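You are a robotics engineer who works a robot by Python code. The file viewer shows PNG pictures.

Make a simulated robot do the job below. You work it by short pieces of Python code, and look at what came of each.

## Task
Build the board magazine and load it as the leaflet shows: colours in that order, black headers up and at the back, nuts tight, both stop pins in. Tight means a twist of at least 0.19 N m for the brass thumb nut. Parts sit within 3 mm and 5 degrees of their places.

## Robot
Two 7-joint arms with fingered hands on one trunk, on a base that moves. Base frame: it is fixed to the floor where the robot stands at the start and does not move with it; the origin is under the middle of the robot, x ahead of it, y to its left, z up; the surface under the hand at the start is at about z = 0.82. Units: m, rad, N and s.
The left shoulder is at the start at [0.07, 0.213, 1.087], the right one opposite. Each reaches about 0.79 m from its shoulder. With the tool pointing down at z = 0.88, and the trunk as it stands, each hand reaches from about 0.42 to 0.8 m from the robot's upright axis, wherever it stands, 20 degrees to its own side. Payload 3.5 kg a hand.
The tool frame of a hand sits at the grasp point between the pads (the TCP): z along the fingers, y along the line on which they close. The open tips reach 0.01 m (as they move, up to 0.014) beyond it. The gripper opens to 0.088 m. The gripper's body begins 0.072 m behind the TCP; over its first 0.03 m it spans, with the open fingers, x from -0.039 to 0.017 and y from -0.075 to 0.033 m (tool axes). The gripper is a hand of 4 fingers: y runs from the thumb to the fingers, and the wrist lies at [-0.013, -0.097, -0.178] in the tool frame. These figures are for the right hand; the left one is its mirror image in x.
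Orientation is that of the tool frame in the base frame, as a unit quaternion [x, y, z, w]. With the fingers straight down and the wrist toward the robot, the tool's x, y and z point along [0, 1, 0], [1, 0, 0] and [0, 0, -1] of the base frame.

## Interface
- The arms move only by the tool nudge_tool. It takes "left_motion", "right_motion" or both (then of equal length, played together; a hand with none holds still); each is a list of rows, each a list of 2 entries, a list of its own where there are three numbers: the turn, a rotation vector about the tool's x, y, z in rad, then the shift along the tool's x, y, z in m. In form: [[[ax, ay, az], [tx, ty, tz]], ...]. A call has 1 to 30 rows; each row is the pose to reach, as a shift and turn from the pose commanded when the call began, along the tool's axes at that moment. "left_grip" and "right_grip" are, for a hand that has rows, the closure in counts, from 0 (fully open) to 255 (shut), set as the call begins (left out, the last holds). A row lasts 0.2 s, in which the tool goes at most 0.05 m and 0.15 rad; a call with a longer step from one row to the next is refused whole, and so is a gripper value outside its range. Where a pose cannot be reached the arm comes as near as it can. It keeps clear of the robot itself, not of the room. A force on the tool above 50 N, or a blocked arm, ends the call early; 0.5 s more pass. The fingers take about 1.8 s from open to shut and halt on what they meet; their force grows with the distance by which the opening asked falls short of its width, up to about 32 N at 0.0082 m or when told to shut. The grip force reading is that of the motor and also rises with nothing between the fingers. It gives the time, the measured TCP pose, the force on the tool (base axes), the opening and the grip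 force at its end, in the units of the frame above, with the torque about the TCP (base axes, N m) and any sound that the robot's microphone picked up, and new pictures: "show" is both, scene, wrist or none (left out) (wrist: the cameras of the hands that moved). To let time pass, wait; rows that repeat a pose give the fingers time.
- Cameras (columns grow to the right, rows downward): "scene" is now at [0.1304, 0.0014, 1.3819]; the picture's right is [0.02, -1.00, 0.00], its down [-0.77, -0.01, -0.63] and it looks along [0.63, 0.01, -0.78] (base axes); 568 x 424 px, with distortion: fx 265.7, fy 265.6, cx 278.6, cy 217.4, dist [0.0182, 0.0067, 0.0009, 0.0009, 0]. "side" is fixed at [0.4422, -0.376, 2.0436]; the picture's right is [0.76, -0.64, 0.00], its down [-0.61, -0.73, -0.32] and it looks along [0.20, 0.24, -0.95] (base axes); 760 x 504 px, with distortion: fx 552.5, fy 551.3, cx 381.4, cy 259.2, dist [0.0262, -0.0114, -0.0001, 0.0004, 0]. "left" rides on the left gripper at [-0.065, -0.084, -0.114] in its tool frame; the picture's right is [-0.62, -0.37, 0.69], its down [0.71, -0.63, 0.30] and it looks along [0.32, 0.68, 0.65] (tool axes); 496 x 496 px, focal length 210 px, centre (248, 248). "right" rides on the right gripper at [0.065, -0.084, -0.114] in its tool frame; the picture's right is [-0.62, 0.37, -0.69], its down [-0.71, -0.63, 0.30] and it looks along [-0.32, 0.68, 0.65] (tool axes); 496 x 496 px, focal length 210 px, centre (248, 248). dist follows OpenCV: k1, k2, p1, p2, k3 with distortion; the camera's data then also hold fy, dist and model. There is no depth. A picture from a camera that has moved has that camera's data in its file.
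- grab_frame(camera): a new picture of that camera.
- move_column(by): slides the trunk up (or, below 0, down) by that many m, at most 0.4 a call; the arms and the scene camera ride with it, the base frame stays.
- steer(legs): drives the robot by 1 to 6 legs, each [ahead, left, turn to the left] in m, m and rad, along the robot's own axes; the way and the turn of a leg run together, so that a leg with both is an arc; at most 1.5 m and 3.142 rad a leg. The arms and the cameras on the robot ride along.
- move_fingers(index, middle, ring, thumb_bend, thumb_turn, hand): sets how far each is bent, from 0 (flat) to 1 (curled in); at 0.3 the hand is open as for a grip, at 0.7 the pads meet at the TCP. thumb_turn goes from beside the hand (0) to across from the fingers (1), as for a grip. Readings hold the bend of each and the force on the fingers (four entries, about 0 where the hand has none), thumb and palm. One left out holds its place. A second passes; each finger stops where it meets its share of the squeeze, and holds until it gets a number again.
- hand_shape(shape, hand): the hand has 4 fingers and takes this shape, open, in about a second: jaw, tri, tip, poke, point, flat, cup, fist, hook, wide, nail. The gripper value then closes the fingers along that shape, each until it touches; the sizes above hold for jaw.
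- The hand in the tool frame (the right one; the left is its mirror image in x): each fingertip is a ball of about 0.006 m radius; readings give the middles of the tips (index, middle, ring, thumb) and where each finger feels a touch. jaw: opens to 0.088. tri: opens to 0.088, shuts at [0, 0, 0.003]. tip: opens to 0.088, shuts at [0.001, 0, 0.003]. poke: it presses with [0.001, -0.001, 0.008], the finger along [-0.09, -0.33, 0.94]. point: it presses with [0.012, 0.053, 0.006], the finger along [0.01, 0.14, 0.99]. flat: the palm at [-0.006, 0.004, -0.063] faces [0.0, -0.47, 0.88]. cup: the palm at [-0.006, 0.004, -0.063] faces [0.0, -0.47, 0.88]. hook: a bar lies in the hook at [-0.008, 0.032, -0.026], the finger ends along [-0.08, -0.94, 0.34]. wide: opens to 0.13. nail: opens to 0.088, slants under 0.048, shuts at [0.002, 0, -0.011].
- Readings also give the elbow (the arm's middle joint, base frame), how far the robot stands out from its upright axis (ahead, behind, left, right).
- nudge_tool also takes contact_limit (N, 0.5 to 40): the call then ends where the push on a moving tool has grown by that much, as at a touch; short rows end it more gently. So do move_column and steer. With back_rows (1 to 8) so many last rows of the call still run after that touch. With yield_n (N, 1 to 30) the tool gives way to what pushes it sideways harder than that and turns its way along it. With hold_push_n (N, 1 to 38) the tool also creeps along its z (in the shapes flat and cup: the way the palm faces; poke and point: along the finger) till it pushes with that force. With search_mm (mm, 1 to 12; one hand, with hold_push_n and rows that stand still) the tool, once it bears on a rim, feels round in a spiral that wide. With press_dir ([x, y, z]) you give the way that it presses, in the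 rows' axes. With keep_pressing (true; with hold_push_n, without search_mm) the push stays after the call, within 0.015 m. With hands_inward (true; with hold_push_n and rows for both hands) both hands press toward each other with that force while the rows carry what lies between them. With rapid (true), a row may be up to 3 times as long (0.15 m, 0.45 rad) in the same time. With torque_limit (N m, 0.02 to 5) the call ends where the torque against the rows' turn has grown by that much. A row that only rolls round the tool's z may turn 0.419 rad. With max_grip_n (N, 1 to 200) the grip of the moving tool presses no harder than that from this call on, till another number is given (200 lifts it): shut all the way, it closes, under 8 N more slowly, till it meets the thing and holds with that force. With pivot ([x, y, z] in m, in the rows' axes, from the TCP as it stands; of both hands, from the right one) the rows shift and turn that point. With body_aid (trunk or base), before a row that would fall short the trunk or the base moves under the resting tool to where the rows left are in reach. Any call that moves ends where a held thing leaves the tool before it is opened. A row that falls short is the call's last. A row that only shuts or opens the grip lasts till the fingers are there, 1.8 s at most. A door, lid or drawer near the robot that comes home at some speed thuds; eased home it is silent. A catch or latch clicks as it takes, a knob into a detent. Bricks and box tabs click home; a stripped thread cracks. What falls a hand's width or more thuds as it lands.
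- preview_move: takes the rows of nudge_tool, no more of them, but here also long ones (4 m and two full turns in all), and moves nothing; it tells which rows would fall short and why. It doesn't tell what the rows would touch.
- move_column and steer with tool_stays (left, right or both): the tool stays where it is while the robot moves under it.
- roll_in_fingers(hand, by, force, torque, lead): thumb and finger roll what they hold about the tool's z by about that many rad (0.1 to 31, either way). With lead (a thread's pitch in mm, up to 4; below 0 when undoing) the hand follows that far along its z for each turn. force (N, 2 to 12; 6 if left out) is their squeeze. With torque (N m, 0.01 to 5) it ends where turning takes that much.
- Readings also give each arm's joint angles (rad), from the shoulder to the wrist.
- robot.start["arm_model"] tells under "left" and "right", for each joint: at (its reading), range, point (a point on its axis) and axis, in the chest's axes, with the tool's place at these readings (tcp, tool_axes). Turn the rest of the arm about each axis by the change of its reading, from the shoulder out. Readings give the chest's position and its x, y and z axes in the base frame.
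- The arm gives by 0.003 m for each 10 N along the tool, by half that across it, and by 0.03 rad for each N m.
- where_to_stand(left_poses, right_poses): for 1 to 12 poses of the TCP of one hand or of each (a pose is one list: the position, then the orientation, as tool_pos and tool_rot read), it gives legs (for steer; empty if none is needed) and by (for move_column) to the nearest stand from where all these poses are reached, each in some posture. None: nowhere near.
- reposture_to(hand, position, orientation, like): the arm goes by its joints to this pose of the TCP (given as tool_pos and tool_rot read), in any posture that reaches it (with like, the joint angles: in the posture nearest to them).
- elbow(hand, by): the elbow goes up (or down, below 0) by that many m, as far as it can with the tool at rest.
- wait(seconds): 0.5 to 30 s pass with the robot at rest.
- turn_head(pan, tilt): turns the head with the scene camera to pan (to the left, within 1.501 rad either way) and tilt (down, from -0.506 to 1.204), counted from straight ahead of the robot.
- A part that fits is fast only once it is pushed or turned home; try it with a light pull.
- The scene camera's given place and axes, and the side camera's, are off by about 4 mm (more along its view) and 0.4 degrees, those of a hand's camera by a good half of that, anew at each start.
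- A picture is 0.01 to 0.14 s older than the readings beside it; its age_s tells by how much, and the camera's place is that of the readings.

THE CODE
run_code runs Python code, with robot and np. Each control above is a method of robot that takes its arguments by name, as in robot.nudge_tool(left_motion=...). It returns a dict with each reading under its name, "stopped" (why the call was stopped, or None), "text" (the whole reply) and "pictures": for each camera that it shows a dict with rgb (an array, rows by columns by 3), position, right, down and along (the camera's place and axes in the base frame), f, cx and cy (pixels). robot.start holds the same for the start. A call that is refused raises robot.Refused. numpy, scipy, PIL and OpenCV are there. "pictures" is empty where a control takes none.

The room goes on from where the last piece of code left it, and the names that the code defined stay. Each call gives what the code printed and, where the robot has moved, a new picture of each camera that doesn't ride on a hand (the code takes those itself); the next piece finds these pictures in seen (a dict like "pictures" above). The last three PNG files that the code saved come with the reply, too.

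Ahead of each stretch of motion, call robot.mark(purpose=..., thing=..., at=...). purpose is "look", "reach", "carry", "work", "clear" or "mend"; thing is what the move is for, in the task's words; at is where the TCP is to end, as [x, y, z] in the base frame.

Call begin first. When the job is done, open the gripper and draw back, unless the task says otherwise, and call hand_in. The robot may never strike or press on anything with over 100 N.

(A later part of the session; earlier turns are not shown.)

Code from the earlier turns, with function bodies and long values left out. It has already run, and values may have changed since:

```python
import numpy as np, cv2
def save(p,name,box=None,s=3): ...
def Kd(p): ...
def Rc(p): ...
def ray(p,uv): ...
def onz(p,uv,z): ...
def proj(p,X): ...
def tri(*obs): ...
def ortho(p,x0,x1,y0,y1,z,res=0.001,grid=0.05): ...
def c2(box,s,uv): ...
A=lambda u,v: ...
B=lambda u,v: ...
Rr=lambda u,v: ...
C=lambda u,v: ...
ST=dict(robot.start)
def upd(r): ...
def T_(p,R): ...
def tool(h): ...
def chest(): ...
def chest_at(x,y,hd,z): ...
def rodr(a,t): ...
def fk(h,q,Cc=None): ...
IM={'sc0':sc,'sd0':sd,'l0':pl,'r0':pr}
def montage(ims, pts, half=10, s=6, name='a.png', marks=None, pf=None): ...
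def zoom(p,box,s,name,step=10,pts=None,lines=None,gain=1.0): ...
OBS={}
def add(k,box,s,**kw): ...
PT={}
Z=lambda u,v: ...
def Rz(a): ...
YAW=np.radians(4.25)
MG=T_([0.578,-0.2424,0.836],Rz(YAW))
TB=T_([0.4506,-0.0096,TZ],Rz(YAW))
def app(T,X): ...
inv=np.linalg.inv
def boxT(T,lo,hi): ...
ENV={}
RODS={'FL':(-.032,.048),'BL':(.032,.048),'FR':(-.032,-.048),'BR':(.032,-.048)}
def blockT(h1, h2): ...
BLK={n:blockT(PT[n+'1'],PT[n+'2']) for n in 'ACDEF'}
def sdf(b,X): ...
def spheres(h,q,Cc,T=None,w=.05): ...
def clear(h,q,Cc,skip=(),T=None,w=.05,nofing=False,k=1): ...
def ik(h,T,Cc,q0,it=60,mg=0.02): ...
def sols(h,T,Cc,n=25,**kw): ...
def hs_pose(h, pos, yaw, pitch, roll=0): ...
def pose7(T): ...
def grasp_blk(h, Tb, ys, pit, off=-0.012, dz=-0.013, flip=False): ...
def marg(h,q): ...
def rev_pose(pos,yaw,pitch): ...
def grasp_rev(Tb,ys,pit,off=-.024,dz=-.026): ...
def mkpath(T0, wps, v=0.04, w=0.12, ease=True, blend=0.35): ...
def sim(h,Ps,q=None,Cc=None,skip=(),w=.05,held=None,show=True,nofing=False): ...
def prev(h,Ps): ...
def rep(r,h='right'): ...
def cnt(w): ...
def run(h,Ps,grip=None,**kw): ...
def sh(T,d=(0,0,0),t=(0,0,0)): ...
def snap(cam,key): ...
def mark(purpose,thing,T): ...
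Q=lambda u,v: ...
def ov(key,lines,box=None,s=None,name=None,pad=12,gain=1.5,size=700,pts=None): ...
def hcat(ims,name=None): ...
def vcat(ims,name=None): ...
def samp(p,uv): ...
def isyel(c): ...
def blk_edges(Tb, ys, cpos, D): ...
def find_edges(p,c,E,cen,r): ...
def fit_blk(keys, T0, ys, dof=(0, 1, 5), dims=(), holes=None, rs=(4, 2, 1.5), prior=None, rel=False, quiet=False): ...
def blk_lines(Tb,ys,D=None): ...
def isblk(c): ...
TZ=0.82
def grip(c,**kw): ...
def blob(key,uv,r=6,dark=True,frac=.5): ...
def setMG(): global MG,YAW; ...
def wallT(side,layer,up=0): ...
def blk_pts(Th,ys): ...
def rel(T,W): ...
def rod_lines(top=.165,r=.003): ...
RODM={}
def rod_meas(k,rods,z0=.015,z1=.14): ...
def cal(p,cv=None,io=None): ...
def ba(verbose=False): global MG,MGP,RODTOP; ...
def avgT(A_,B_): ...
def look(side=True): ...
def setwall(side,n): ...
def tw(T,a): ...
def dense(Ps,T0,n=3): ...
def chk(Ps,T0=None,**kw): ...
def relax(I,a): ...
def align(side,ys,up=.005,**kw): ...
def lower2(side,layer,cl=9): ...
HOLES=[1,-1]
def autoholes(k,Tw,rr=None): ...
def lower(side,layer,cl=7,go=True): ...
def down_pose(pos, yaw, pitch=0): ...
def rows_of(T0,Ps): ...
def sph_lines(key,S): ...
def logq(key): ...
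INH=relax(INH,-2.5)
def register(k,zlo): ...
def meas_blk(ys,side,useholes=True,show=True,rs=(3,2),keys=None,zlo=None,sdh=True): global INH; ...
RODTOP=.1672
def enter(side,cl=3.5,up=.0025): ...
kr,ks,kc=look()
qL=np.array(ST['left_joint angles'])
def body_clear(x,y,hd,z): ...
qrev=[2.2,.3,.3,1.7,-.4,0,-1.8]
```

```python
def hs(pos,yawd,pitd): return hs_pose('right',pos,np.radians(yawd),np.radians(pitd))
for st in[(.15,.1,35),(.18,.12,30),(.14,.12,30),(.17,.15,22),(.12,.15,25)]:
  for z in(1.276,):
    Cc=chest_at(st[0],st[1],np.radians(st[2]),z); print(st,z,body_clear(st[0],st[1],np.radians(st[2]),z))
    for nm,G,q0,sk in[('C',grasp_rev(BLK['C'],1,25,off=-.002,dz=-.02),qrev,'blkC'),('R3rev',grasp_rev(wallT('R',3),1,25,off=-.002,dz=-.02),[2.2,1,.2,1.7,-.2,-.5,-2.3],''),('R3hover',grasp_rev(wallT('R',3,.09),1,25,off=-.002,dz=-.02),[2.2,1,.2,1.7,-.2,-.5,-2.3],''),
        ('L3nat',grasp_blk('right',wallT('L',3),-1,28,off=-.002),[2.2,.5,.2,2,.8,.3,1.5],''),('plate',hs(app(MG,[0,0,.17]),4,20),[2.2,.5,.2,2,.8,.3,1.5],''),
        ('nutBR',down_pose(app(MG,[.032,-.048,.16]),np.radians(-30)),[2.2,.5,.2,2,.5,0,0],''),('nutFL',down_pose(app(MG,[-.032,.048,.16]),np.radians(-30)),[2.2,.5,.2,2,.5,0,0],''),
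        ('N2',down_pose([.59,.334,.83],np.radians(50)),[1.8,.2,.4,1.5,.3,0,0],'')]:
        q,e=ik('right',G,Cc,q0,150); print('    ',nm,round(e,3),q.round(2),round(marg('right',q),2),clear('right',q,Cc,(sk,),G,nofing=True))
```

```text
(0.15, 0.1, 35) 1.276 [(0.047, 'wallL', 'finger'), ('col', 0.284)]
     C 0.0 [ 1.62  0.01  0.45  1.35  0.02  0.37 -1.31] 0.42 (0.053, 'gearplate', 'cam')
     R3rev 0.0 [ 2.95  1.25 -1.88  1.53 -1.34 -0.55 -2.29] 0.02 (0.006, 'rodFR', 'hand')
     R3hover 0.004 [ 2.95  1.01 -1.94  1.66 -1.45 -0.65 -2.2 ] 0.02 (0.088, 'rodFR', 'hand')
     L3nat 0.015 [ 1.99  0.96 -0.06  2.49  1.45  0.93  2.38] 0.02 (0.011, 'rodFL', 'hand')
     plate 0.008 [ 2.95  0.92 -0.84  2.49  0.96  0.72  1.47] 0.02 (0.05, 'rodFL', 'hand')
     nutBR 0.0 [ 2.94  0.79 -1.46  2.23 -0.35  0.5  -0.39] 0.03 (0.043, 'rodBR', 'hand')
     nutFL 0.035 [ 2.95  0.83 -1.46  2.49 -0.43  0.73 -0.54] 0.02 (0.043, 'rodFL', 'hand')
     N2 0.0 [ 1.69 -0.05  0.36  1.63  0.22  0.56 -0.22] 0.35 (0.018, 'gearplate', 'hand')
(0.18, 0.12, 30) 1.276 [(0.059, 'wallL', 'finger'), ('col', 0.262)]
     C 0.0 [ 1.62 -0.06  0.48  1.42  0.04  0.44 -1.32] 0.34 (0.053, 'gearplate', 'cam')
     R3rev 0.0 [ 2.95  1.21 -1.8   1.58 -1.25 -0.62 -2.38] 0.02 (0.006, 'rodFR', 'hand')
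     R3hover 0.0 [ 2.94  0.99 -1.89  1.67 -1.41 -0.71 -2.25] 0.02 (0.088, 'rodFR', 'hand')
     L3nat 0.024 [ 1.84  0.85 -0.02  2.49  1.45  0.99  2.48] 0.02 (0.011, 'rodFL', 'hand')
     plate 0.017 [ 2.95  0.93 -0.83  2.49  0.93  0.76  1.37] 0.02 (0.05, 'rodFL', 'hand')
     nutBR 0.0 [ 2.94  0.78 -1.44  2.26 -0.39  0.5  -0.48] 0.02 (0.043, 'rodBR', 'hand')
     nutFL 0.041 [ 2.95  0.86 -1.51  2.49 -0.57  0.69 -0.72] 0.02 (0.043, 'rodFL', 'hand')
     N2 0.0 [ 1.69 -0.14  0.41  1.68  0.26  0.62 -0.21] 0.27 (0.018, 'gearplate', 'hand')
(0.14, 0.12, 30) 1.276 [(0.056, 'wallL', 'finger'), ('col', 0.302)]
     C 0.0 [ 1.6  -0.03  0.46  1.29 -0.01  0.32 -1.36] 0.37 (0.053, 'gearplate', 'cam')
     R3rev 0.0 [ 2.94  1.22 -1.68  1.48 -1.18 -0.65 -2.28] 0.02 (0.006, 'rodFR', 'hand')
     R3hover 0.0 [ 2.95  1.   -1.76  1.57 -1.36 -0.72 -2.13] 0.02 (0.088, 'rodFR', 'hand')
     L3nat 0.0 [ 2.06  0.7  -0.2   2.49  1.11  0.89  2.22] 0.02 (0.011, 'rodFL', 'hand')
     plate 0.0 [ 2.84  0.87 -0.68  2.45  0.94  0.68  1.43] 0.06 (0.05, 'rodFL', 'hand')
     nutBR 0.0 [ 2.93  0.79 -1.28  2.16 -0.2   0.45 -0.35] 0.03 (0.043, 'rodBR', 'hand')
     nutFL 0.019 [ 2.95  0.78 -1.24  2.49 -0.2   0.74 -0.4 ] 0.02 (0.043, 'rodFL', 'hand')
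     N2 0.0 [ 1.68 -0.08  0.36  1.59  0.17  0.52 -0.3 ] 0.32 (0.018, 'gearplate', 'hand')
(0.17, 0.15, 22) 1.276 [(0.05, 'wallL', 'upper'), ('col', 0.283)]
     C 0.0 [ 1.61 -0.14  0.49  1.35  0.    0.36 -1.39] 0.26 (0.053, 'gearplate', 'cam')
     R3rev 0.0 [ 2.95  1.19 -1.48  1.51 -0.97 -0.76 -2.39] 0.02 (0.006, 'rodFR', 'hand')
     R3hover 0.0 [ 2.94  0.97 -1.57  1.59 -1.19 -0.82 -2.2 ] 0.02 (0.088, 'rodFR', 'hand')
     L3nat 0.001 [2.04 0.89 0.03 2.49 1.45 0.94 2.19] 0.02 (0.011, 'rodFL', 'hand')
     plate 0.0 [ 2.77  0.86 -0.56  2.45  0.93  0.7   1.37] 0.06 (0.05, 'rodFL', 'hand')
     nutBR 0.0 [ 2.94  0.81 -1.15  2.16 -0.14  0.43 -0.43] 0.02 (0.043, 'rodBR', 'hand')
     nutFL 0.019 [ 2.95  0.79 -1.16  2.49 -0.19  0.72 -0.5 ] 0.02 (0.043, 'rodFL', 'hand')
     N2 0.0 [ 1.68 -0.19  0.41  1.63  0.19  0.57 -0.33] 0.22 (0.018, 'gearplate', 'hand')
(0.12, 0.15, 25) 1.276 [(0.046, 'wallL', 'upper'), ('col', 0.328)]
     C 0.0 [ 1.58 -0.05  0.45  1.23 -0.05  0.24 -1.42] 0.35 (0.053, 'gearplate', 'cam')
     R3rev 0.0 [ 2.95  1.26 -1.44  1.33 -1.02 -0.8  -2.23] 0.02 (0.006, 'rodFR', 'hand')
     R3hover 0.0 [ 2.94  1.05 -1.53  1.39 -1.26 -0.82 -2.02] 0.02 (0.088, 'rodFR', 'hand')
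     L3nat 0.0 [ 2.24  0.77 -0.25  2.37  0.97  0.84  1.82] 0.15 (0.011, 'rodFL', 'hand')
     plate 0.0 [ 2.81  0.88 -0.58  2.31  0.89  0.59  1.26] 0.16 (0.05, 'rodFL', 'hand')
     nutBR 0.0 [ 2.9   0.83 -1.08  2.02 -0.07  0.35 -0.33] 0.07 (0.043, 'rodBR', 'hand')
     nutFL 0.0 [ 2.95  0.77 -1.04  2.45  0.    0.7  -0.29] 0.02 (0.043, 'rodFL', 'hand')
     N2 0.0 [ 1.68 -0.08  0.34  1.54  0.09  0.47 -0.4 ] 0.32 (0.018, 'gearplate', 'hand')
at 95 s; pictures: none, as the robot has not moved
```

```python
def base(): return np.array(ST['robot x, y, heading'])
def leg_to(x,y,hd,b=None):
    b=base() if b is None else b; d=Rz(-b[2])[:2,:2]@np.array([x-b[0],y-b[1]]); th=hd-b[2]
    if abs(th)<1e-6: return [float(d[0]),float(d[1]),0.]
    V=np.array([[np.sin(th),-(1-np.cos(th))],[1-np.cos(th),np.sin(th)]])/th; t=np.linalg.solve(V,d); return [float(t[0]),float(t[1]),float(th)]
def arc(leg,b=None,n=12):
    b=base() if b is None else b; o=[]
    for s in np.linspace(0,1,n):
        th=leg[2]*s; V=np.eye(2) if abs(th)<1e-6 else np.array([[np.sin(th),-(1-np.cos(th))],[1-np.cos(th),np.sin(th)]])/th
        d=Rz(b[2])[:2,:2]@V@np.array(leg[:2])*s; o.append((b[0]+d[0],b[1]+d[1],b[2]+th))
    return o
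def chk_drive(leg,q=None,z=None,b=None,held=None,w=.05):
    q=np.array(ST['right_joint angles']) if q is None else q; z=ST['chest position'][2] if z is None else z; W=[]
    for x,y,hd in arc(leg,b):
        Cc=chest_at(x,y,hd,z); W.append(clear('right',q,Cc,w=w)); W.append(clear('left',np.array(ST['left_joint angles']),Cc,w=.088)+('L',))
        col=app(Cc,[[a,b_,TZ-.02-z] for a in(-.045,-.2) for b_ in(-.09,0,.09)]); W.append((round(float(sdf(ENV['table'],col).min()),3),'column'))
        if held is not None:
            X=app(fk('right',q,Cc)[0],held); W+=[(round(float(sdf(bx,X).min()),3),n,'held') for n,bx in ENV.items()]
    W.sort(key=lambda w_:w_[0]); seen_=[]; 
    for w_ in W:
        if w_[1:] not in [s[1:] for s in seen_]: seen_.append(w_)
    print('drive',np.round(leg,3),seen_[:5],'end tcp',fk('right',q,Cc)[0][:3,3]); return fk('right',q,Cc)[0]
def drive(x,y,hdd,**kw):
    r=rep(robot.steer(legs=[leg_to(x,y,np.radians(hdd))],**kw)); print('  base',r['robot x, y, heading'],np.degrees(r['robot x, y, heading'][2])); return r
T0=tool('right')
back=sh(T0,(-.085,-.006,.03))
Ps=mkpath(T0,[back]); q=chk(Ps,w=.046)
chk_drive(leg_to(.22,.02,np.radians(47)),q=q,z=1.276)
mark('clear','guide block',back)
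grip(cnt(.046))
r=run('right',mkpath(tool('right'),[back]))
Gc=grasp_rev(BLK['C'],1,32,off=-.002,dz=-.021)
mark('reach','guide block',Gc)
r=rep(robot.move_column(by=.185)); print(r['trunk travel left (down, up)'])
chk_drive(leg_to(.22,.02,np.radians(47)))
r=drive(.22,.02,47)
kr,ks,kc=look()
```

```text
12 rows; ik err 0.0001; margin 0.00; q [ 2.96  1.06 -0.3   2.11 -0.17 -0.3  -2.84] elbow [ 0.122 -0.474  1.217] 
   [(0.011, 'stackR', 'finger', 0), (0.015, 'rodFR', 'finger', 3), (0.032, 'stackL', 'finger', 0), (0.04, 'rodBR', 'finger', 0), (0.04, 'rodFL', 'finger', 0), (0.068, 'base', 'finger', 5)]
drive [ 0.216 -0.068  0.819] [(0.076, 'wallL', 'finger', 'L'), (0.106, 'rodFL', 'finger'), (0.109, 'rodBL', 'finger'), (0.127, 'rodFR', 'finger'), (0.127, 'rodBL', 'cam')] end tcp [0.7651 0.1712 1.1258]
t 97.3 stopped: None | pos [0.5698, -0.2893, 0.9055] F [0.5, -0.5, -0.1] M [-0.02, 0.01, 0.03] w 0.0451 ff 0.1
  q [2.382, 1.037, 0.246, 1.794, -0.166, -0.325, -2.8] elbow [0.1999, -0.4623, 1.1846] chest [0.0031, -0.0008, 1.0871] fingers [0.0, 0.0, 0.0, 0.0, 0.0, 0.0]
  extra {'left_mean force': [-0.14, 0.12, -0.09], 'right_mean force': [0.06, 0.71, 0.19], "right joints allow a turn about the tool's z of": [2.269, -1.396]}
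t 98.6 stopped: None | pos [0.4842, -0.2957, 0.9331] F [-0.3, 0.2, -0.6] M [0.02, 0.0, 0.01] w 0.0451 ff 0.2
  q [2.958, 1.038, -0.319, 2.122, -0.206, -0.293, -2.843] elbow [0.1229, -0.474, 1.2201] chest [0.0018, -0.0007, 1.0856] fingers [0.0, 0.1, 0.0, 0.0, 0.0, 0.0]
  extra {"right joints allow a turn about the tool's z of": [2.269, -1.047]}
  err mm [-0.6 -0.6 -2.1] deg [0.033  0.1137 0.1521]
t 101.4 stopped: None | pos [0.4857, -0.296, 1.1163] F [0.2, 0.3, 1.1] M [-0.05, 0.02, 0.02] w 0.0451 ff 0.1
  q [2.958, 1.038, -0.319, 2.121, -0.206, -0.295, -2.843] elbow [0.1216, -0.4717, 1.4035] chest [0.0037, -0.0007, 1.2702] fingers [0.1, 0.1, 0.0, 0.1, 0.0, 0.0]
[-0.835, 0.005]
drive [ 0.216 -0.068  0.819] [(0.076, 'wallL', 'finger', 'L'), (0.099, 'rodFL', 'finger'), (0.103, 'rodBL', 'finger'), (0.12, 'rodBL', 'cam'), (0.122, 'rodFR', 'finger')] end tcp [0.7635 0.1695 1.1191]
t 104.4 stopped: None | pos [0.7655, 0.1843, 1.1166] F [-0.3, 0.4, 0.6] M [-0.02, 0.01, 0.0] w 0.0451 ff 0.1
  q [2.96, 1.037, -0.319, 2.122, -0.206, -0.295, -2.841] elbow [0.6492, -0.204, 1.4067] chest [0.2219, 0.0272, 1.2701] fingers [0.1, 0.0, 0.1, 0.0, 0.0, 0.0]
  base [0.2172, 0.025, 0.831] 47.61279277537141
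at 104 s; pictures: scene, side
```

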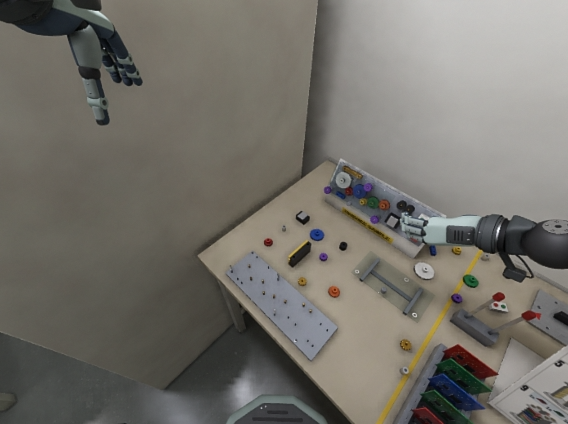

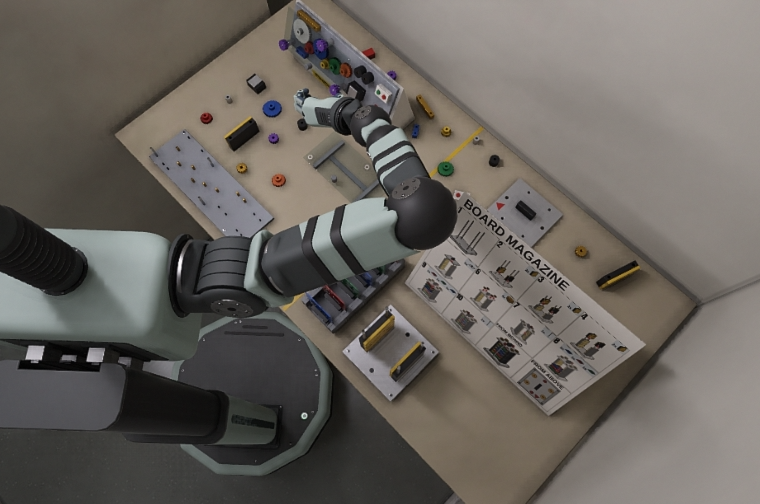

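```python
nm=['p1','p2','p5','p6','w1','w2','w3','N1','N2','sp1','og','pu1']
montage([kc,kr],{n:PT[n] for n in nm},half=7,s=8,name='a.png',pf=lambda p,X:proj(cal(p),X))
Cc=chest(); B0=T_([*base()[:2],0],Rz(base()[2]))
Ls=[app(B0,[[-.045,-.085,z],[-.045,.085,z],[-.16,.085,z],[-.16,-.085,z],[-.045,-.085,z]]) for z in(.27,.82,1.1,1.4)]
Ls+=[app(Cc,[[.135,-.13,z],[.135,.13,z],[-.02,.13,z],[-.02,-.13,z],[.135,-.13,z]]) for z in(-.17,.09)]
hcat([zoom(IM[ks],(0,200,360,504),4,None,50,lines=[proj(cal(IM[ks]),l) for l in Ls],gain=1.6)],'b.png')
```

```text
at 104 s; pictures: a.png, b.png
```

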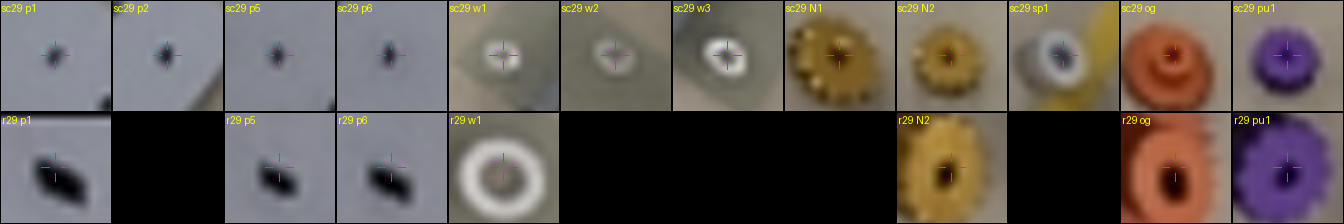

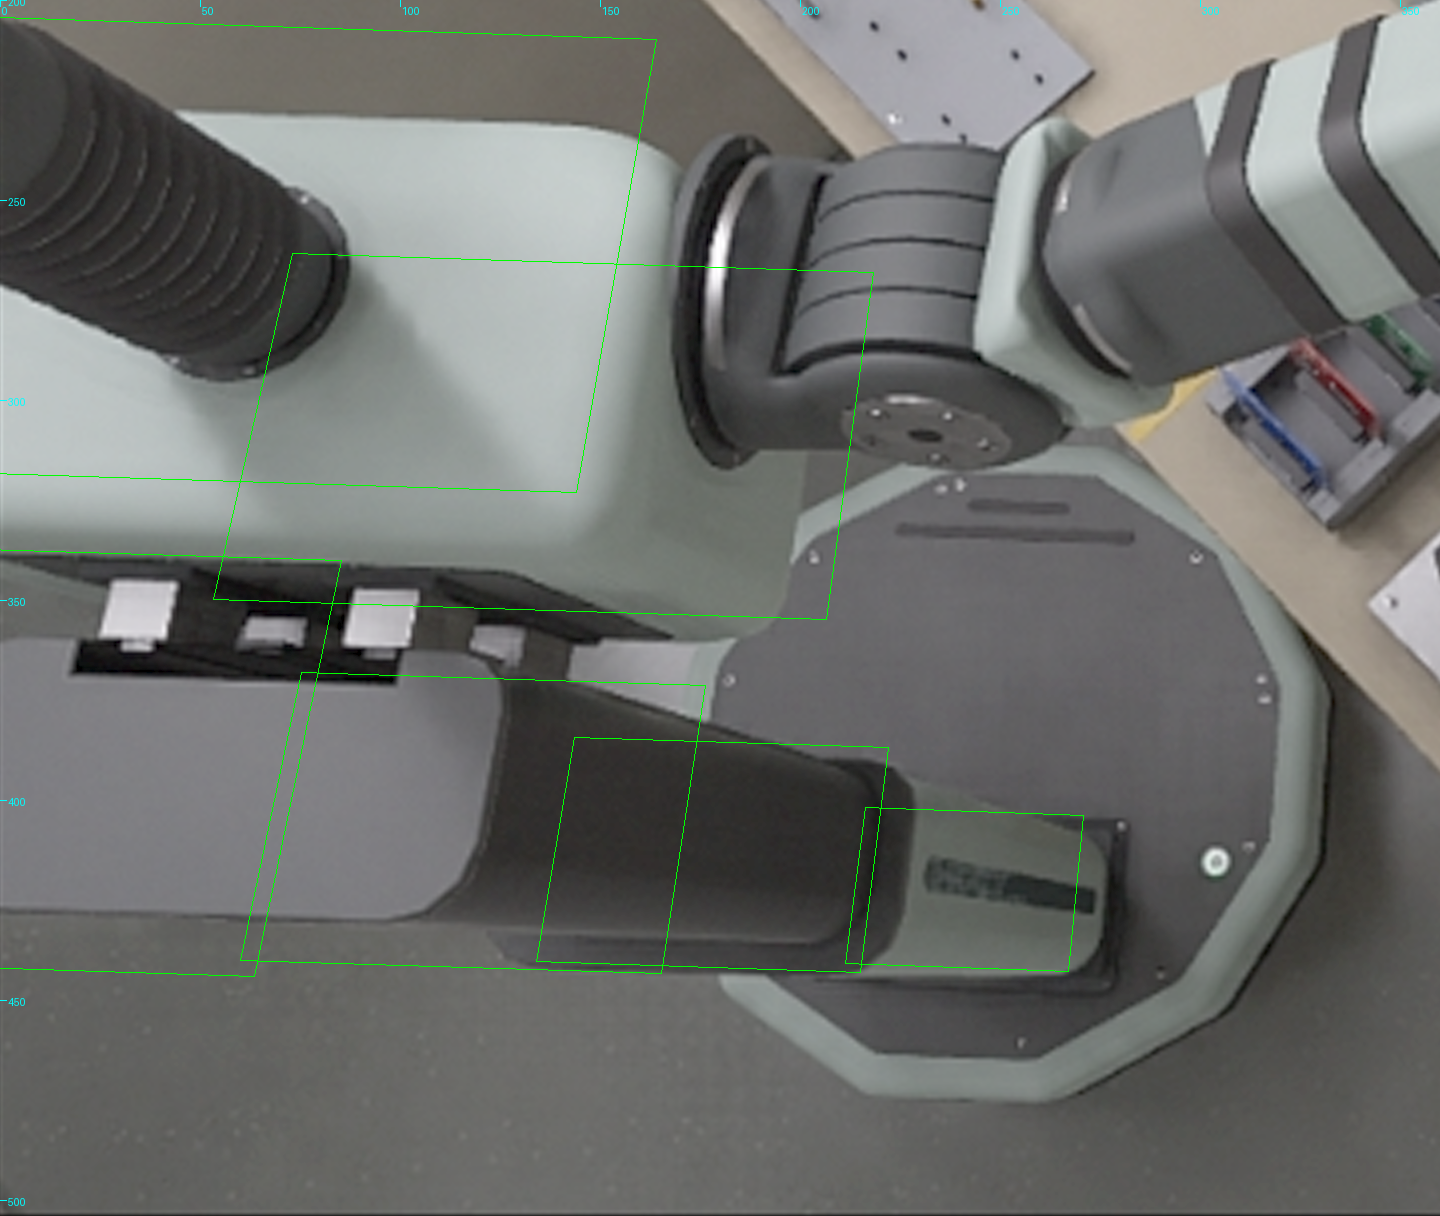

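```python
def addauto(k,spec):
    c=cal(IM[k])
    for n,(r_,dark) in spec.items():
        u=proj(c,PT[n])[0]
        if not(8<u[0]<IM[k]['rgb'].shape[1]-8 and 8<u[1]<IM[k]['rgb'].shape[0]-8): continue
        b=blob(k,u,r_,dark); print(k,n,(b-u).round(2),end='; ')
        if np.linalg.norm(b-u)<2.5: OBS[(k,n)]=tuple(b)
    print()
addauto(kc,{**{n:(2.5,True) for n in('p1','p2','p3','p4','p5','p6','p7','p8','sp1')},**{n:(4,False) for n in('w1','w2','w3')}})
addauto(kr,{**{n:(5,True) for n in('p1','p5','p6','p3','p4','p7','p8')},'N2':(3,True),'og':(3.5,True),'w1':(2.6,True)})
for k,n in[('r22','tFR'),('r22','tBR'),('r0','tBR'),('r0','tBL'),('r0','tFL'),('sc0','tBL'),('sc0','tFL'),('sc0','tBR'),('sc0','tFR')]: OBS.pop((k,n),None)
ba(); print(RODTOP); RODTOP=1.0033-MG[2,3]
for n,(a,b) in RODS.items(): ENV['rod'+n]=boxT(MG,[a-.003,b-.003,0],[a+.003,b+.003,RODTOP])
BLK['C']=fit_blk([kr,kc,'sd0','sc0'],BLK['C'],1,dof=(0,1,2,5),rs=(4,2,1.5)); print(BLK['C'][:3,3])
Cm=chest_at(.03,0,YAW,1.27)
for pit,off in((15,-.002),(25,-.005),(32,-.004),(32,-.008),(40,-.008)):
    H=grasp_rev(wallT('R',3),1,pit,off=off,dz=-.02); q,e=ik('right',H,Cm,[2.2,1,.2,1.7,-.2,-.5,-2.3]); print(pit,off,clear('right',q,Cm,(),H,.016,k=2),q.round(2))
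```

```text
sc29 p1 [-0.1   0.08]; sc29 p2 [-0.25 -0.02]; sc29 p3 [-0.23 -0.05]; sc29 p4 [-0.4  -0.17]; sc29 p5 [-0.3  -0.01]; sc29 p6 [-0.35  0.02]; sc29 p7 [-0.32  0.18]; sc29 p8 [-0.25  0.11]; sc29 sp1 [-0.23  0.15]; sc29 w1 [-0.26 -0.11]; sc29 w2 [-0.42  0.13]; sc29 w3 [-0.14  0.08]; 
r29 p5 [-0.32  1.71]; r29 p6 [-0.24  1.96]; r29 p7 [0.12 0.59]; r29 p8 [0.11 0.57]; r29 N2 [-0.72  0.92]; r29 og [-0.24  1.95]; r29 w1 [0.3  1.83]; 
rms 0.47947866025231306 MGP [ 0.5779 -0.2443  0.8362  0.0744  0.0321  0.048   0.1655] 4.260379846914492 sd [0.3372 0.2352 0.5573 1.2208 0.0579 0.0755 0.5826]
scene [ 1.2353  4.9766 -0.4417  3.029  -1.466   5.3371] [1.1053 1.3745 0.7826 1.7825 1.5884 1.1874]
side [-1.2579  1.0754 -4.2005  1.1972  0.0763 -4.7841] [1.6293 2.0304 1.3801 1.6159 1.3397 1.0037]
left [-0.1248 -1.7365 -0.378   1.6586 -0.8009  0.6658] [1.0265 1.1673 0.8475 1.8145 2.0088 1.5449]
right [ 0.028  -1.157   1.0067  0.2175 -2.9403  1.6126] [0.5009 0.4339 0.4208 1.0934 1.2298 0.8854]
  io l0 [-0.   -0.03 -0.    0.07 -0.03  0.03]
  io r0 [ 0.21  0.5  -0.15  1.55 -0.24  0.17]
  io r1 [ 0.1   0.04  0.12  0.06 -0.34  0.09]
  io r11 [-0.38 -0.04  0.11 -0.09  0.36 -0.29]
  io r12 [-0.13  0.17 -0.16  0.5   0.22  0.06]
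  io r13 [ 0.12  0.04  0.02  0.06 -0.23  0.17]
  io r14 [-0.41  0.02 -0.18  0.08  0.58 -0.1 ]
  io r17 [ 0.28 -0.   -0.14  0.18 -0.32  0.42]
  io r18 [-0.13 -0.08  0.16 -0.2   0.12 -0.25]
  io r19 [-0.05  0.03  0.04  0.    0.   -0.07]
  io r22 [ 0.17 -0.28  0.15 -0.45 -0.38 -0.18]
  io r29 [ 0.01 -0.14 -0.11 -0.41  0.12 -0.17]
  io r4 [ 0.12 -0.2   0.14 -0.99  0.    0.22]
  io sc0 [-0.04  0.09 -0.01  0.42  0.26 -0.12]
  io sc29 [ 0.05 -0.07  0.01 -0.38 -0.28  0.19]
0.16545482610562565
n {'r29': 69, 'sc29': 39, 'sd0': 58, 'sc0': 44} rms 0.32 shift mm [ 1.64  1.   -1.45] rot deg [ 0.    0.   -0.23] sd [0.22 0.26 0.31 5.73] {}
[0.6459 0.399  0.8684]
15 -0.002 [(0.009, 'rodBR', 'finger'), (0.011, 'rodFR', 'hand')] [ 1.98  0.81  0.27  1.36 -0.14 -0.76 -2.18]
25 -0.005 [(0.007, 'rodFR', 'hand'), (0.012, 'rodBR', 'finger')] [ 2.05  0.89  0.23  1.5  -0.2  -0.58 -2.32]
32 -0.004 [(0.005, 'rodFR', 'hand'), (0.012, 'rodBR', 'finger')] [ 2.06  0.94  0.21  1.57 -0.26 -0.47 -2.42]
32 -0.008 [(0.006, 'rodFR', 'hand'), (0.015, 'rodBR', 'finger')] [ 2.07  0.95  0.2   1.59 -0.25 -0.47 -2.43]
40 -0.008 [(0.006, 'rodFR', 'finger'), (0.016, 'rodBR', 'finger')] [ 2.06  1.01  0.18  1.65 -0.34 -0.37 -2.56]
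at 104 s; pictures: none, as the robot has not moved
```

```python
G=grasp_rev(BLK['C'],1,27,off=-.004,dz=-.019)
pre=sh(G,(0,0,.025),(0,0,-.03))
Ps=mkpath(tool('right'),[sh(pre,(0.005,-.02,.05)),pre])[:-1]+mkpath(pre,[G],v=.02); q=chk(Ps,w=.046); prev('right',Ps)
mark('reach','guide block',G)
r=run('right',Ps)
kr,ks,kc=look()
Tc=fit_blk([kr,'sc29','sd0'],BLK['C'],1,dof=(0,1,2,5),rs=(4,2,1.5)); print(app(inv(Tc),tool('right')[:3,3]))
ov(kr,blk_lines(Tc,1),pad=20,name='a.png')
```

```text
48 rows; ik err 0.0002; margin 0.05; q [ 1.6   0.1   0.63  1.47  0.29  0.6  -1.2 ] elbow [0.633 0.144 1.255] 
   [(0.011, 'blkC', 'finger', 41), (0.018, 'table', 'finger', 47), (0.049, 'gearplate', 'cam', 47), (0.136, 'pin1', 'cam', 0), (0.143, 'chest', 'upper', 43), (0.15, 'sample', 'finger', 0)]
every row is in reach
t 108.6 stopped: None | pos [0.6436, 0.4001, 0.8479] F [-0.4, 0.6, 0.0] M [-0.02, 0.02, -0.03] w 0.0451 ff 0.1
  q [1.641, 0.052, 0.557, 1.496, 0.272, 0.599, -1.126] elbow [0.6215, 0.1503, 1.2665] chest [0.2211, 0.0287, 1.2685] fingers [0.0, 0.1, 0.0, 0.1, 0.0, 0.0]
  extra {"right joints allow a turn about the tool's z of": [1.92, -1.745]}
  err mm [ 1.8515 -1.7079 -1.4804] deg [-0.1012 -0.213   0.1229]
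n {'r30': 63, 'sc29': 37, 'sd0': 58} rms 0.36 shift mm [-0.34  0.27 -0.58] rot deg [ 0.    0.   -0.14] sd [0.21 0.25 0.21 5.11] {}
[-0.0019  0.0009 -0.0199]
r30 box (156, 215, 295, 358) s 4
at 109 s; pictures: scene, side, a.png
```

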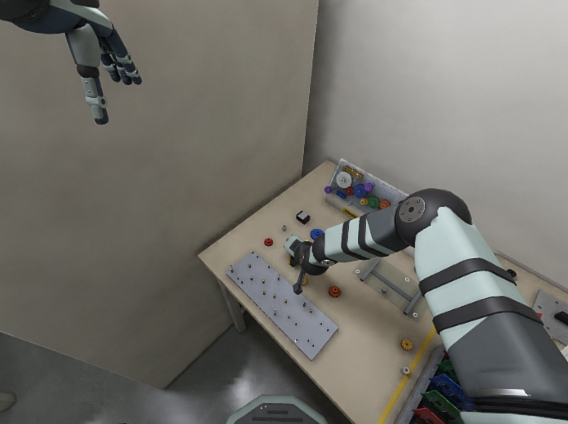

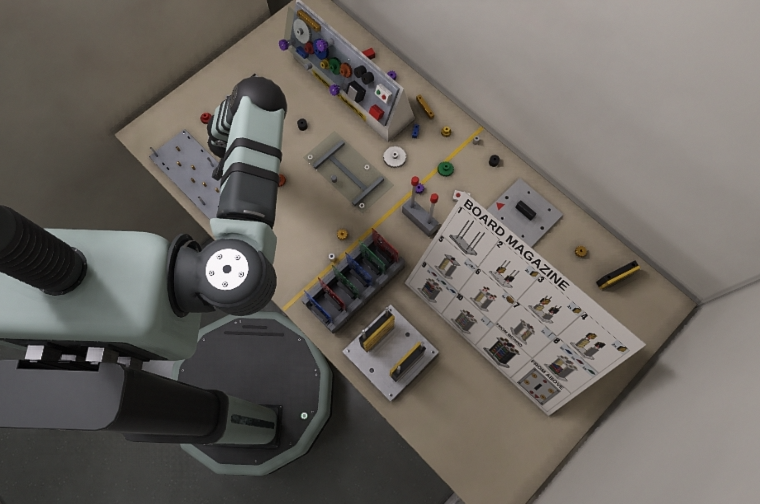

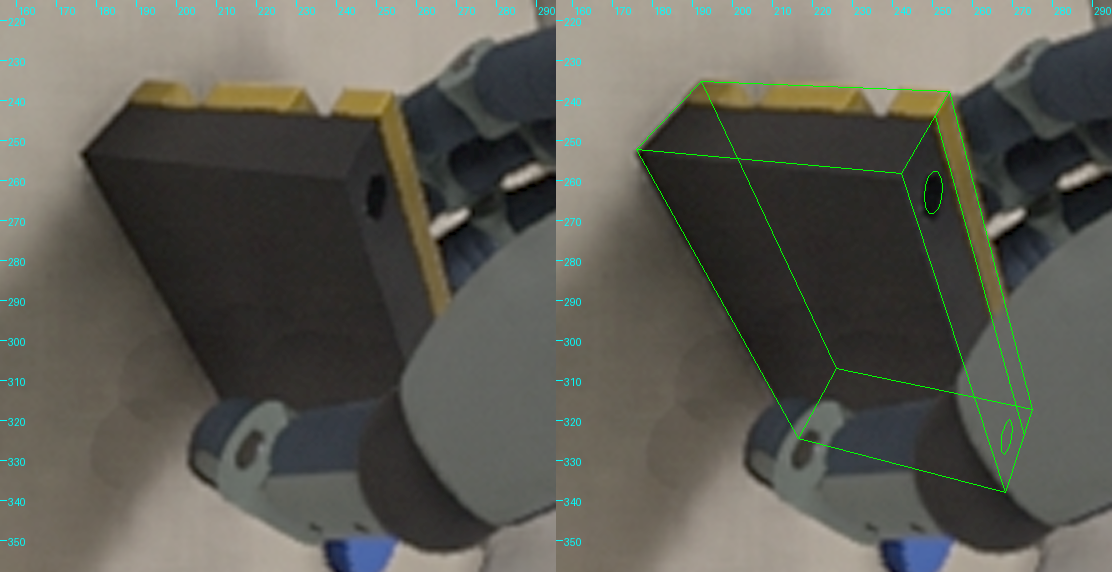

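```python
_be=blk_edges
def blk_edges(Tb,ys,cpos,D):
    E=_be(Tb,ys,cpos,D); c=app(inv(Tb),cpos)
    for s in(1,-1):
        if c[0]*s>D['L']+.03: E.append((app(Tb,[s*D['L'],D['yb']*ys,0]),app(Tb,[s*D['L'],D['yb']*ys,-D['H']]),'K','Y','bndx'))
    return E
import inspect
_fe=find_edges
def find_edges(p,c,E,cen,r):
    return _fe(p,c,E,lambda nm:(2*cen('bnd')*.5+ (cen('x')-cen('bnd'))*0 if nm=='bnd' else cen(nm)),r) if not any(e[4]=='bndx' for e in E) else \
        _fe(p,c,[e for e in E if e[4]!='bndx'],cen,r)+[m for e in E if e[4]=='bndx' for m in _fe(p,c,[e],lambda nm:(e[0]+e[1])/2-find_edges.yv*.005,r)]
_fb=fit_blk
def fit_blk(keys,T0,ys,**kw):
    find_edges.yv=T0[:3,1]*ys
    return _fb(keys,T0,ys,**kw)
r=grip(255); del ENV['blkC']
INH=relax(inv(tool('right'))@Tc,7)
kr,ks,kc=look(); Tw=fit_blk([kr],tool('right')@INH,1,dof=range(6),rs=(6,4,2),prior=[.002]*3+[.06]*3); INH=inv(tool('right'))@Tw; rel(Tw,Tc)
SM=(.05,0.,4.25)
T0=tool('right'); up=sh(T0,(.02,-.07,.235))
Ps=mkpath(T0,[sh(T0,(0,0,.08)),up]); q=chk(Ps,w=.016,held=blk_pts(INH,1))
chk_drive(leg_to(SM[0],SM[1],np.radians(SM[2])),q=q,held=blk_pts(INH,1),w=.016)
mark('carry','guide block',wallT('R',3)@inv(INH))
r=run('right',Ps)
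r=drive(*SM)
kr,ks,kc=look(); Tw=fit_blk([kr,ks],tool('right')@INH,1,dof=range(6),rs=(6,4,2),prior=[.002]*3+[.06]*3); INH=inv(tool('right'))@Tw
vcat([ov(kr,blk_lines(Tw,1),pad=20),ov(ks,blk_lines(Tw,1),pad=10,size=500)],'a.png')
```

```text
t 110.7 stopped: None | pos [0.6437, 0.4, 0.8479] F [0.4, 0.4, -0.7] M [0.0, 0.01, -0.01] w 0.0118 ff 31.7
  q [1.641, 0.052, 0.557, 1.496, 0.271, 0.599, -1.127] elbow [0.6215, 0.1503, 1.2665] chest [0.2212, 0.0286, 1.2685] fingers [18.6, 8.5, 2.8, 0.0, 30.0, 0.1]
  extra {'left_mean force': [0.08, 0.03, 0.01], 'right_mean force': [-0.02, 0.11, 0.09], 'right_touch': [[0.0048, 0.009, 0.0032], [-0.0094, 0.0062, 0.0032], [-0.0221, 0.0055, 0.0003], [0.0007, -0.0124, 0.0014]], "right joints allow a turn about the tool's z of": [1.92, -1.745]}
n {'r31': 106} rms 0.32 shift mm [-0.76 -3.51  0.91] rot deg [ 1.12 -0.58  0.15] sd [0.24 0.32 0.26 5.23 3.11 4.28] {}
pos mm [-1.3  -4.75  0.64] rot deg [ 4.29 -0.64 -6.09]
24 rows; ik err 0.0002; margin 0.43; q [ 2.35  0.39  0.67  2.09  0.55  0.37 -1.02] elbow [0.64  0.029 1.448] 
   [(0.005, 'table*', 'held', 0), (0.022, 'table', 'finger', 0), (0.046, 'gearplate*', 'held', 0), (0.052, 'gearplate', 'cam', 0), (0.14, 'chest', 'upper', 0), (0.183, 'head', 'upper', 23)]
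drive [-0.165  0.052 -0.757] [(0.069, 'wallL', 'finger', 'L'), (0.088, 'rodBL', 'held'), (0.108, 'rodFL', 'held'), (0.121, 'rodBL', 'finger'), (0.13, 'brd2', 'held')] end tcp [ 0.5792 -0.0844  1.0844]
t 112.8 stopped: None | pos [0.6623, 0.3298, 1.0836] F [-0.7, -0.1, -1.2] M [0.03, 0.0, -0.01] w 0.0109 ff 32.0
  q [2.34, 0.4, 0.684, 2.093, 0.562, 0.375, -1.012] elbow [0.6437, 0.0271, 1.4488] chest [0.221, 0.0274, 1.272] fingers [18.7, 9.1, 3.4, 0.1, 31.4, 0.1]
  extra {'right_touch': [[0.005, 0.0093, 0.0025], [-0.0093, 0.0076, 0.0037], [-0.0225, 0.0053, 0.0005], [0.0008, -0.0124, 0.0023]], "right joints allow a turn about the tool's z of": [1.396, -2.269]}
  err mm [-1.4 -0.2  0.7] deg [-0.0276  0.0262  0.108 ]
t 115.3 stopped: None | pos [0.5859, -0.0834, 1.0831] F [-0.1, 0.4, -1.2] M [0.0, 0.04, 0.01] w 0.0108 ff 31.7
  q [2.339, 0.396, 0.684, 2.091, 0.562, 0.377, -1.012] elbow [0.3608, -0.2876, 1.4484] chest [0.0566, -0.0009, 1.2719] fingers [16.7, 10.5, 4.6, 0.0, 32.0, 0.0]
  extra {'right_touch': [[0.005, 0.0079, 0.0033], [-0.0101, 0.0087, 0.0031], [-0.0232, 0.0067, 0.0004], [-0.001, -0.0118, 0.0025]]}
  base [0.053, -0.0003, 0.071] 4.068000345428844
n {'r32': 130, 'sd32': 26} rms 0.39 shift mm [ 0.81 -0.41 -0.2 ] rot deg [-2.06  0.95  3.97] sd [0.27 0.28 0.23 3.67 2.94 3.03] {}
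r32 box (156, 216, 295, 365) s 4
sd32 box (305, 241, 373, 280) s 7
at 115 s; pictures: scene, side, a.png
```

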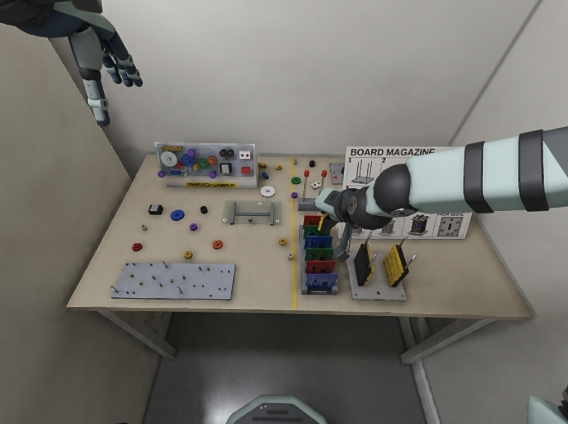

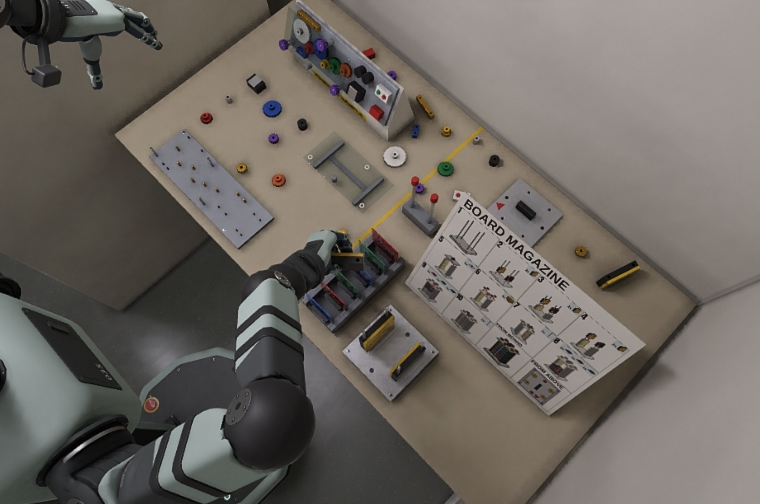

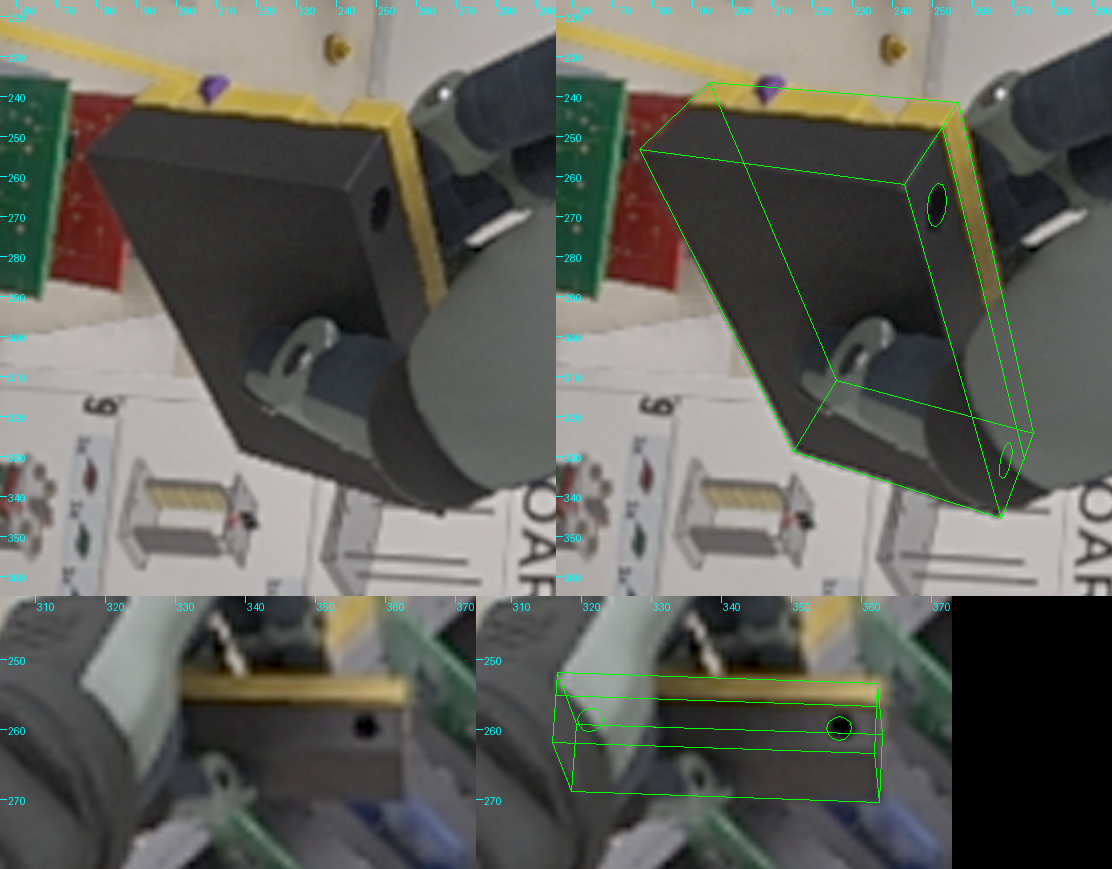

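```python
H=wallT('R',1,RODTOP+.006)@inv(INH); T0=tool('right')
Ps=mkpath(T0,[sh(H,(0,0,.03))])[:-1]+[sh(H,(0,0,z)) for z in(.028,.014,.005,0,0)]; q=chk(Ps,w=.016,held=blk_pts(INH,1)); prev('right',Ps)
r=run('right',Ps)
Tw=meas_blk(1,'R',rs=(5,3,2),zlo=.098); print(INH[:3,1])
```

```text
39 rows; ik err 0.0001; margin 0.40; q [ 2.41  1.02  0.22  1.73  0.15 -0.56 -2.48] elbow [ 0.285 -0.447  1.371] 
   [(0.01, 'rodBR*', 'held', 35), (0.01, 'rodFR*', 'held', 35), (0.033, 'rodFR', 'finger', 35), (0.037, 'rodBR', 'finger', 35), (0.042, 'rodFL*', 'held', 16), (0.043, 'rodBL*', 'held', 14)]
every row is in reach
t 118.8 stopped: None | pos [0.5763, -0.2872, 1.0361] F [-1.1, -0.6, -0.8] M [-0.01, -0.01, 0.0] w 0.0112 ff 31.8
  q [2.433, 1.025, 0.195, 1.756, 0.143, -0.552, -2.478] elbow [0.2796, -0.4467, 1.3727] chest [0.0557, -0.0013, 1.2709] fingers [16.8, 10.4, 4.7, 0.0, 32.0, 0.1]
  extra {'right_touch': [[0.0037, 0.0095, 0.0032], [-0.0105, 0.0069, 0.003], [-0.0234, 0.0055, -0.0005], [-0.0014, -0.0117, 0.0021]], "right joints allow a turn about the tool's z of": [1.92, -1.745]}
  err mm [-3.4336 -0.1232 -0.6615] deg [-0.0976 -0.0513 -0.3639]
reg Counter({'BR': 6}) before px 0.14 io [-0.02  0.08 -0.03  0.12  0.05  0.03]
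n {'r33': 107, 'sd33': 25} rms 0.44 shift mm [1.96 0.66 0.45] rot deg [ 0.89 -1.39 -2.52] sd [0.24 0.29 0.21 4.17 3.11 3.09] {}
holes used [1, -1]
holes used [1, -1]
n {'r33': 103, 'sd33': 25} rms 1.06 shift mm [ 0.32  0.25 -0.47] rot deg [-0.01  0.46  0.11] sd [0.24 0.28 0.24 3.81 3.19 3.12] {}
pos mm [ -1.18   1.05 172.41] rot deg [ 0.78 -0.98 -2.77]
hole bottoms vs rod tips mm [[-0.3   3.13  4.82]
 [-0.38  0.03  5.89]]
r33 box (143, 221, 290, 382) s 4
sd33 box (376, 317, 442, 383) s 7
[-0.0997  0.9949 -0.0124]
at 119 s; pictures: scene, side, a.png
```

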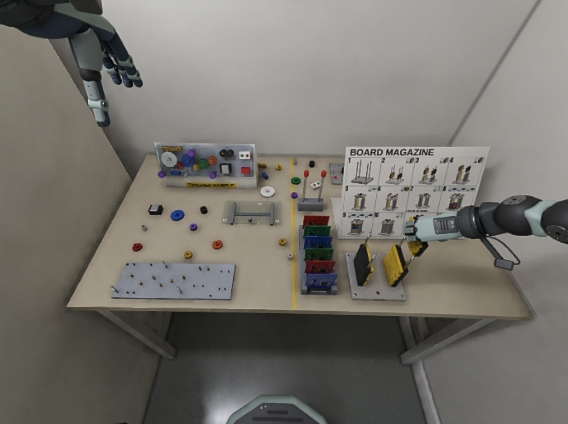

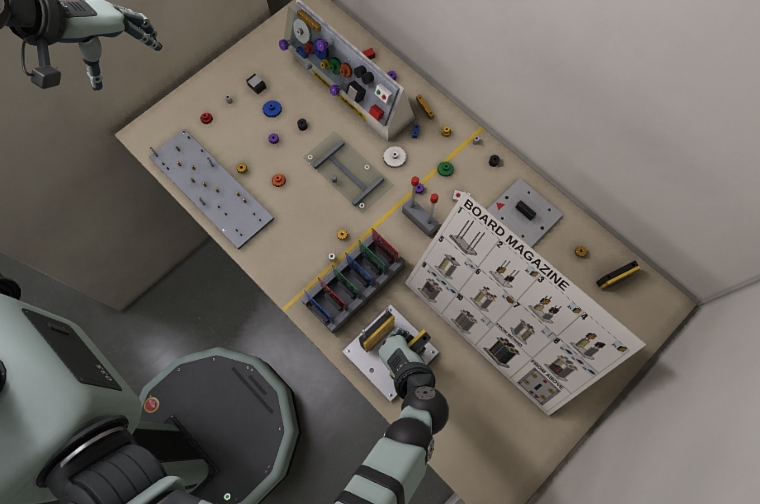

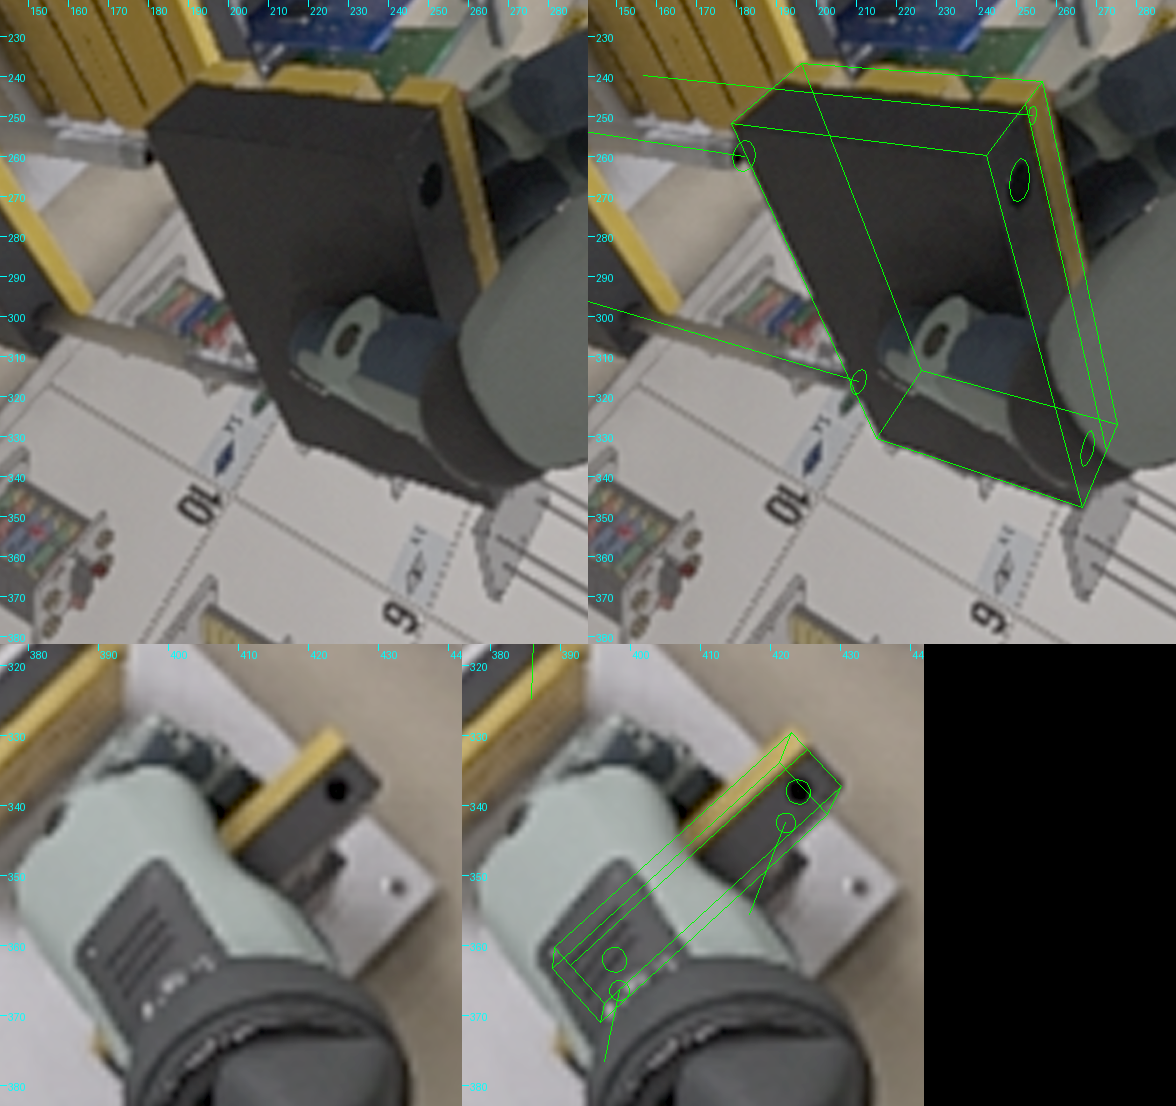

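```python
HSEL={'right':[-1],'side':[1]}
_ah=autoholes
def autoholes(k,Tw,rr=None):
    global HOLES
    HOLES=HSEL[IM[k]['cam']]; return _ah(k,Tw)
Tw=meas_blk(1,'R',rs=(2,),zlo=.098,keys=('r33','sd33','sc33'),show=False)
ov('r33',blk_lines(Tw,1)+rod_lines(RODTOP,.0027),box=(125,235,225,335),name='a.png',gain=1.6)
rod_meas('r33',['FR','BR'],.10,.145); RODM.pop(('r33','FR')); RODM.pop(('r33','BR'));
```

```text
reg Counter({'BR': 6}) before px 0.14 io [-0.02  0.08 -0.03  0.12  0.05  0.03]
n {'r33': 105, 'sd33': 25} rms 0.39 shift mm [-0.25 -0.16  0.38] rot deg [-0.02 -0.39 -0.12] sd [0.24 0.28 0.22 4.09 3.13 3.11] {}
holes used [-1]
holes used [1]
n {'r33': 104, 'sd33': 27} rms 0.67 shift mm [ 0.21  0.07 -0.16] rot deg [0.06 0.09 0.07] sd [0.23 0.28 0.22 3.83 2.94 3.  ] {}
pos mm [ -1.23   0.96 172.64] rot deg [ 0.82 -1.29 -2.82]
hole bottoms vs rod tips mm [[-0.09  3.09  4.88]
 [-0.18 -0.06  6.29]]
r33 box (125, 235, 225, 335) s 7
r33 FR 1 [0.3] dia 5.49
r33 BR 5 [-0.6  0.1 -0.  -0.   0. ] dia 5.66
at 119 s; pictures: a.png
```

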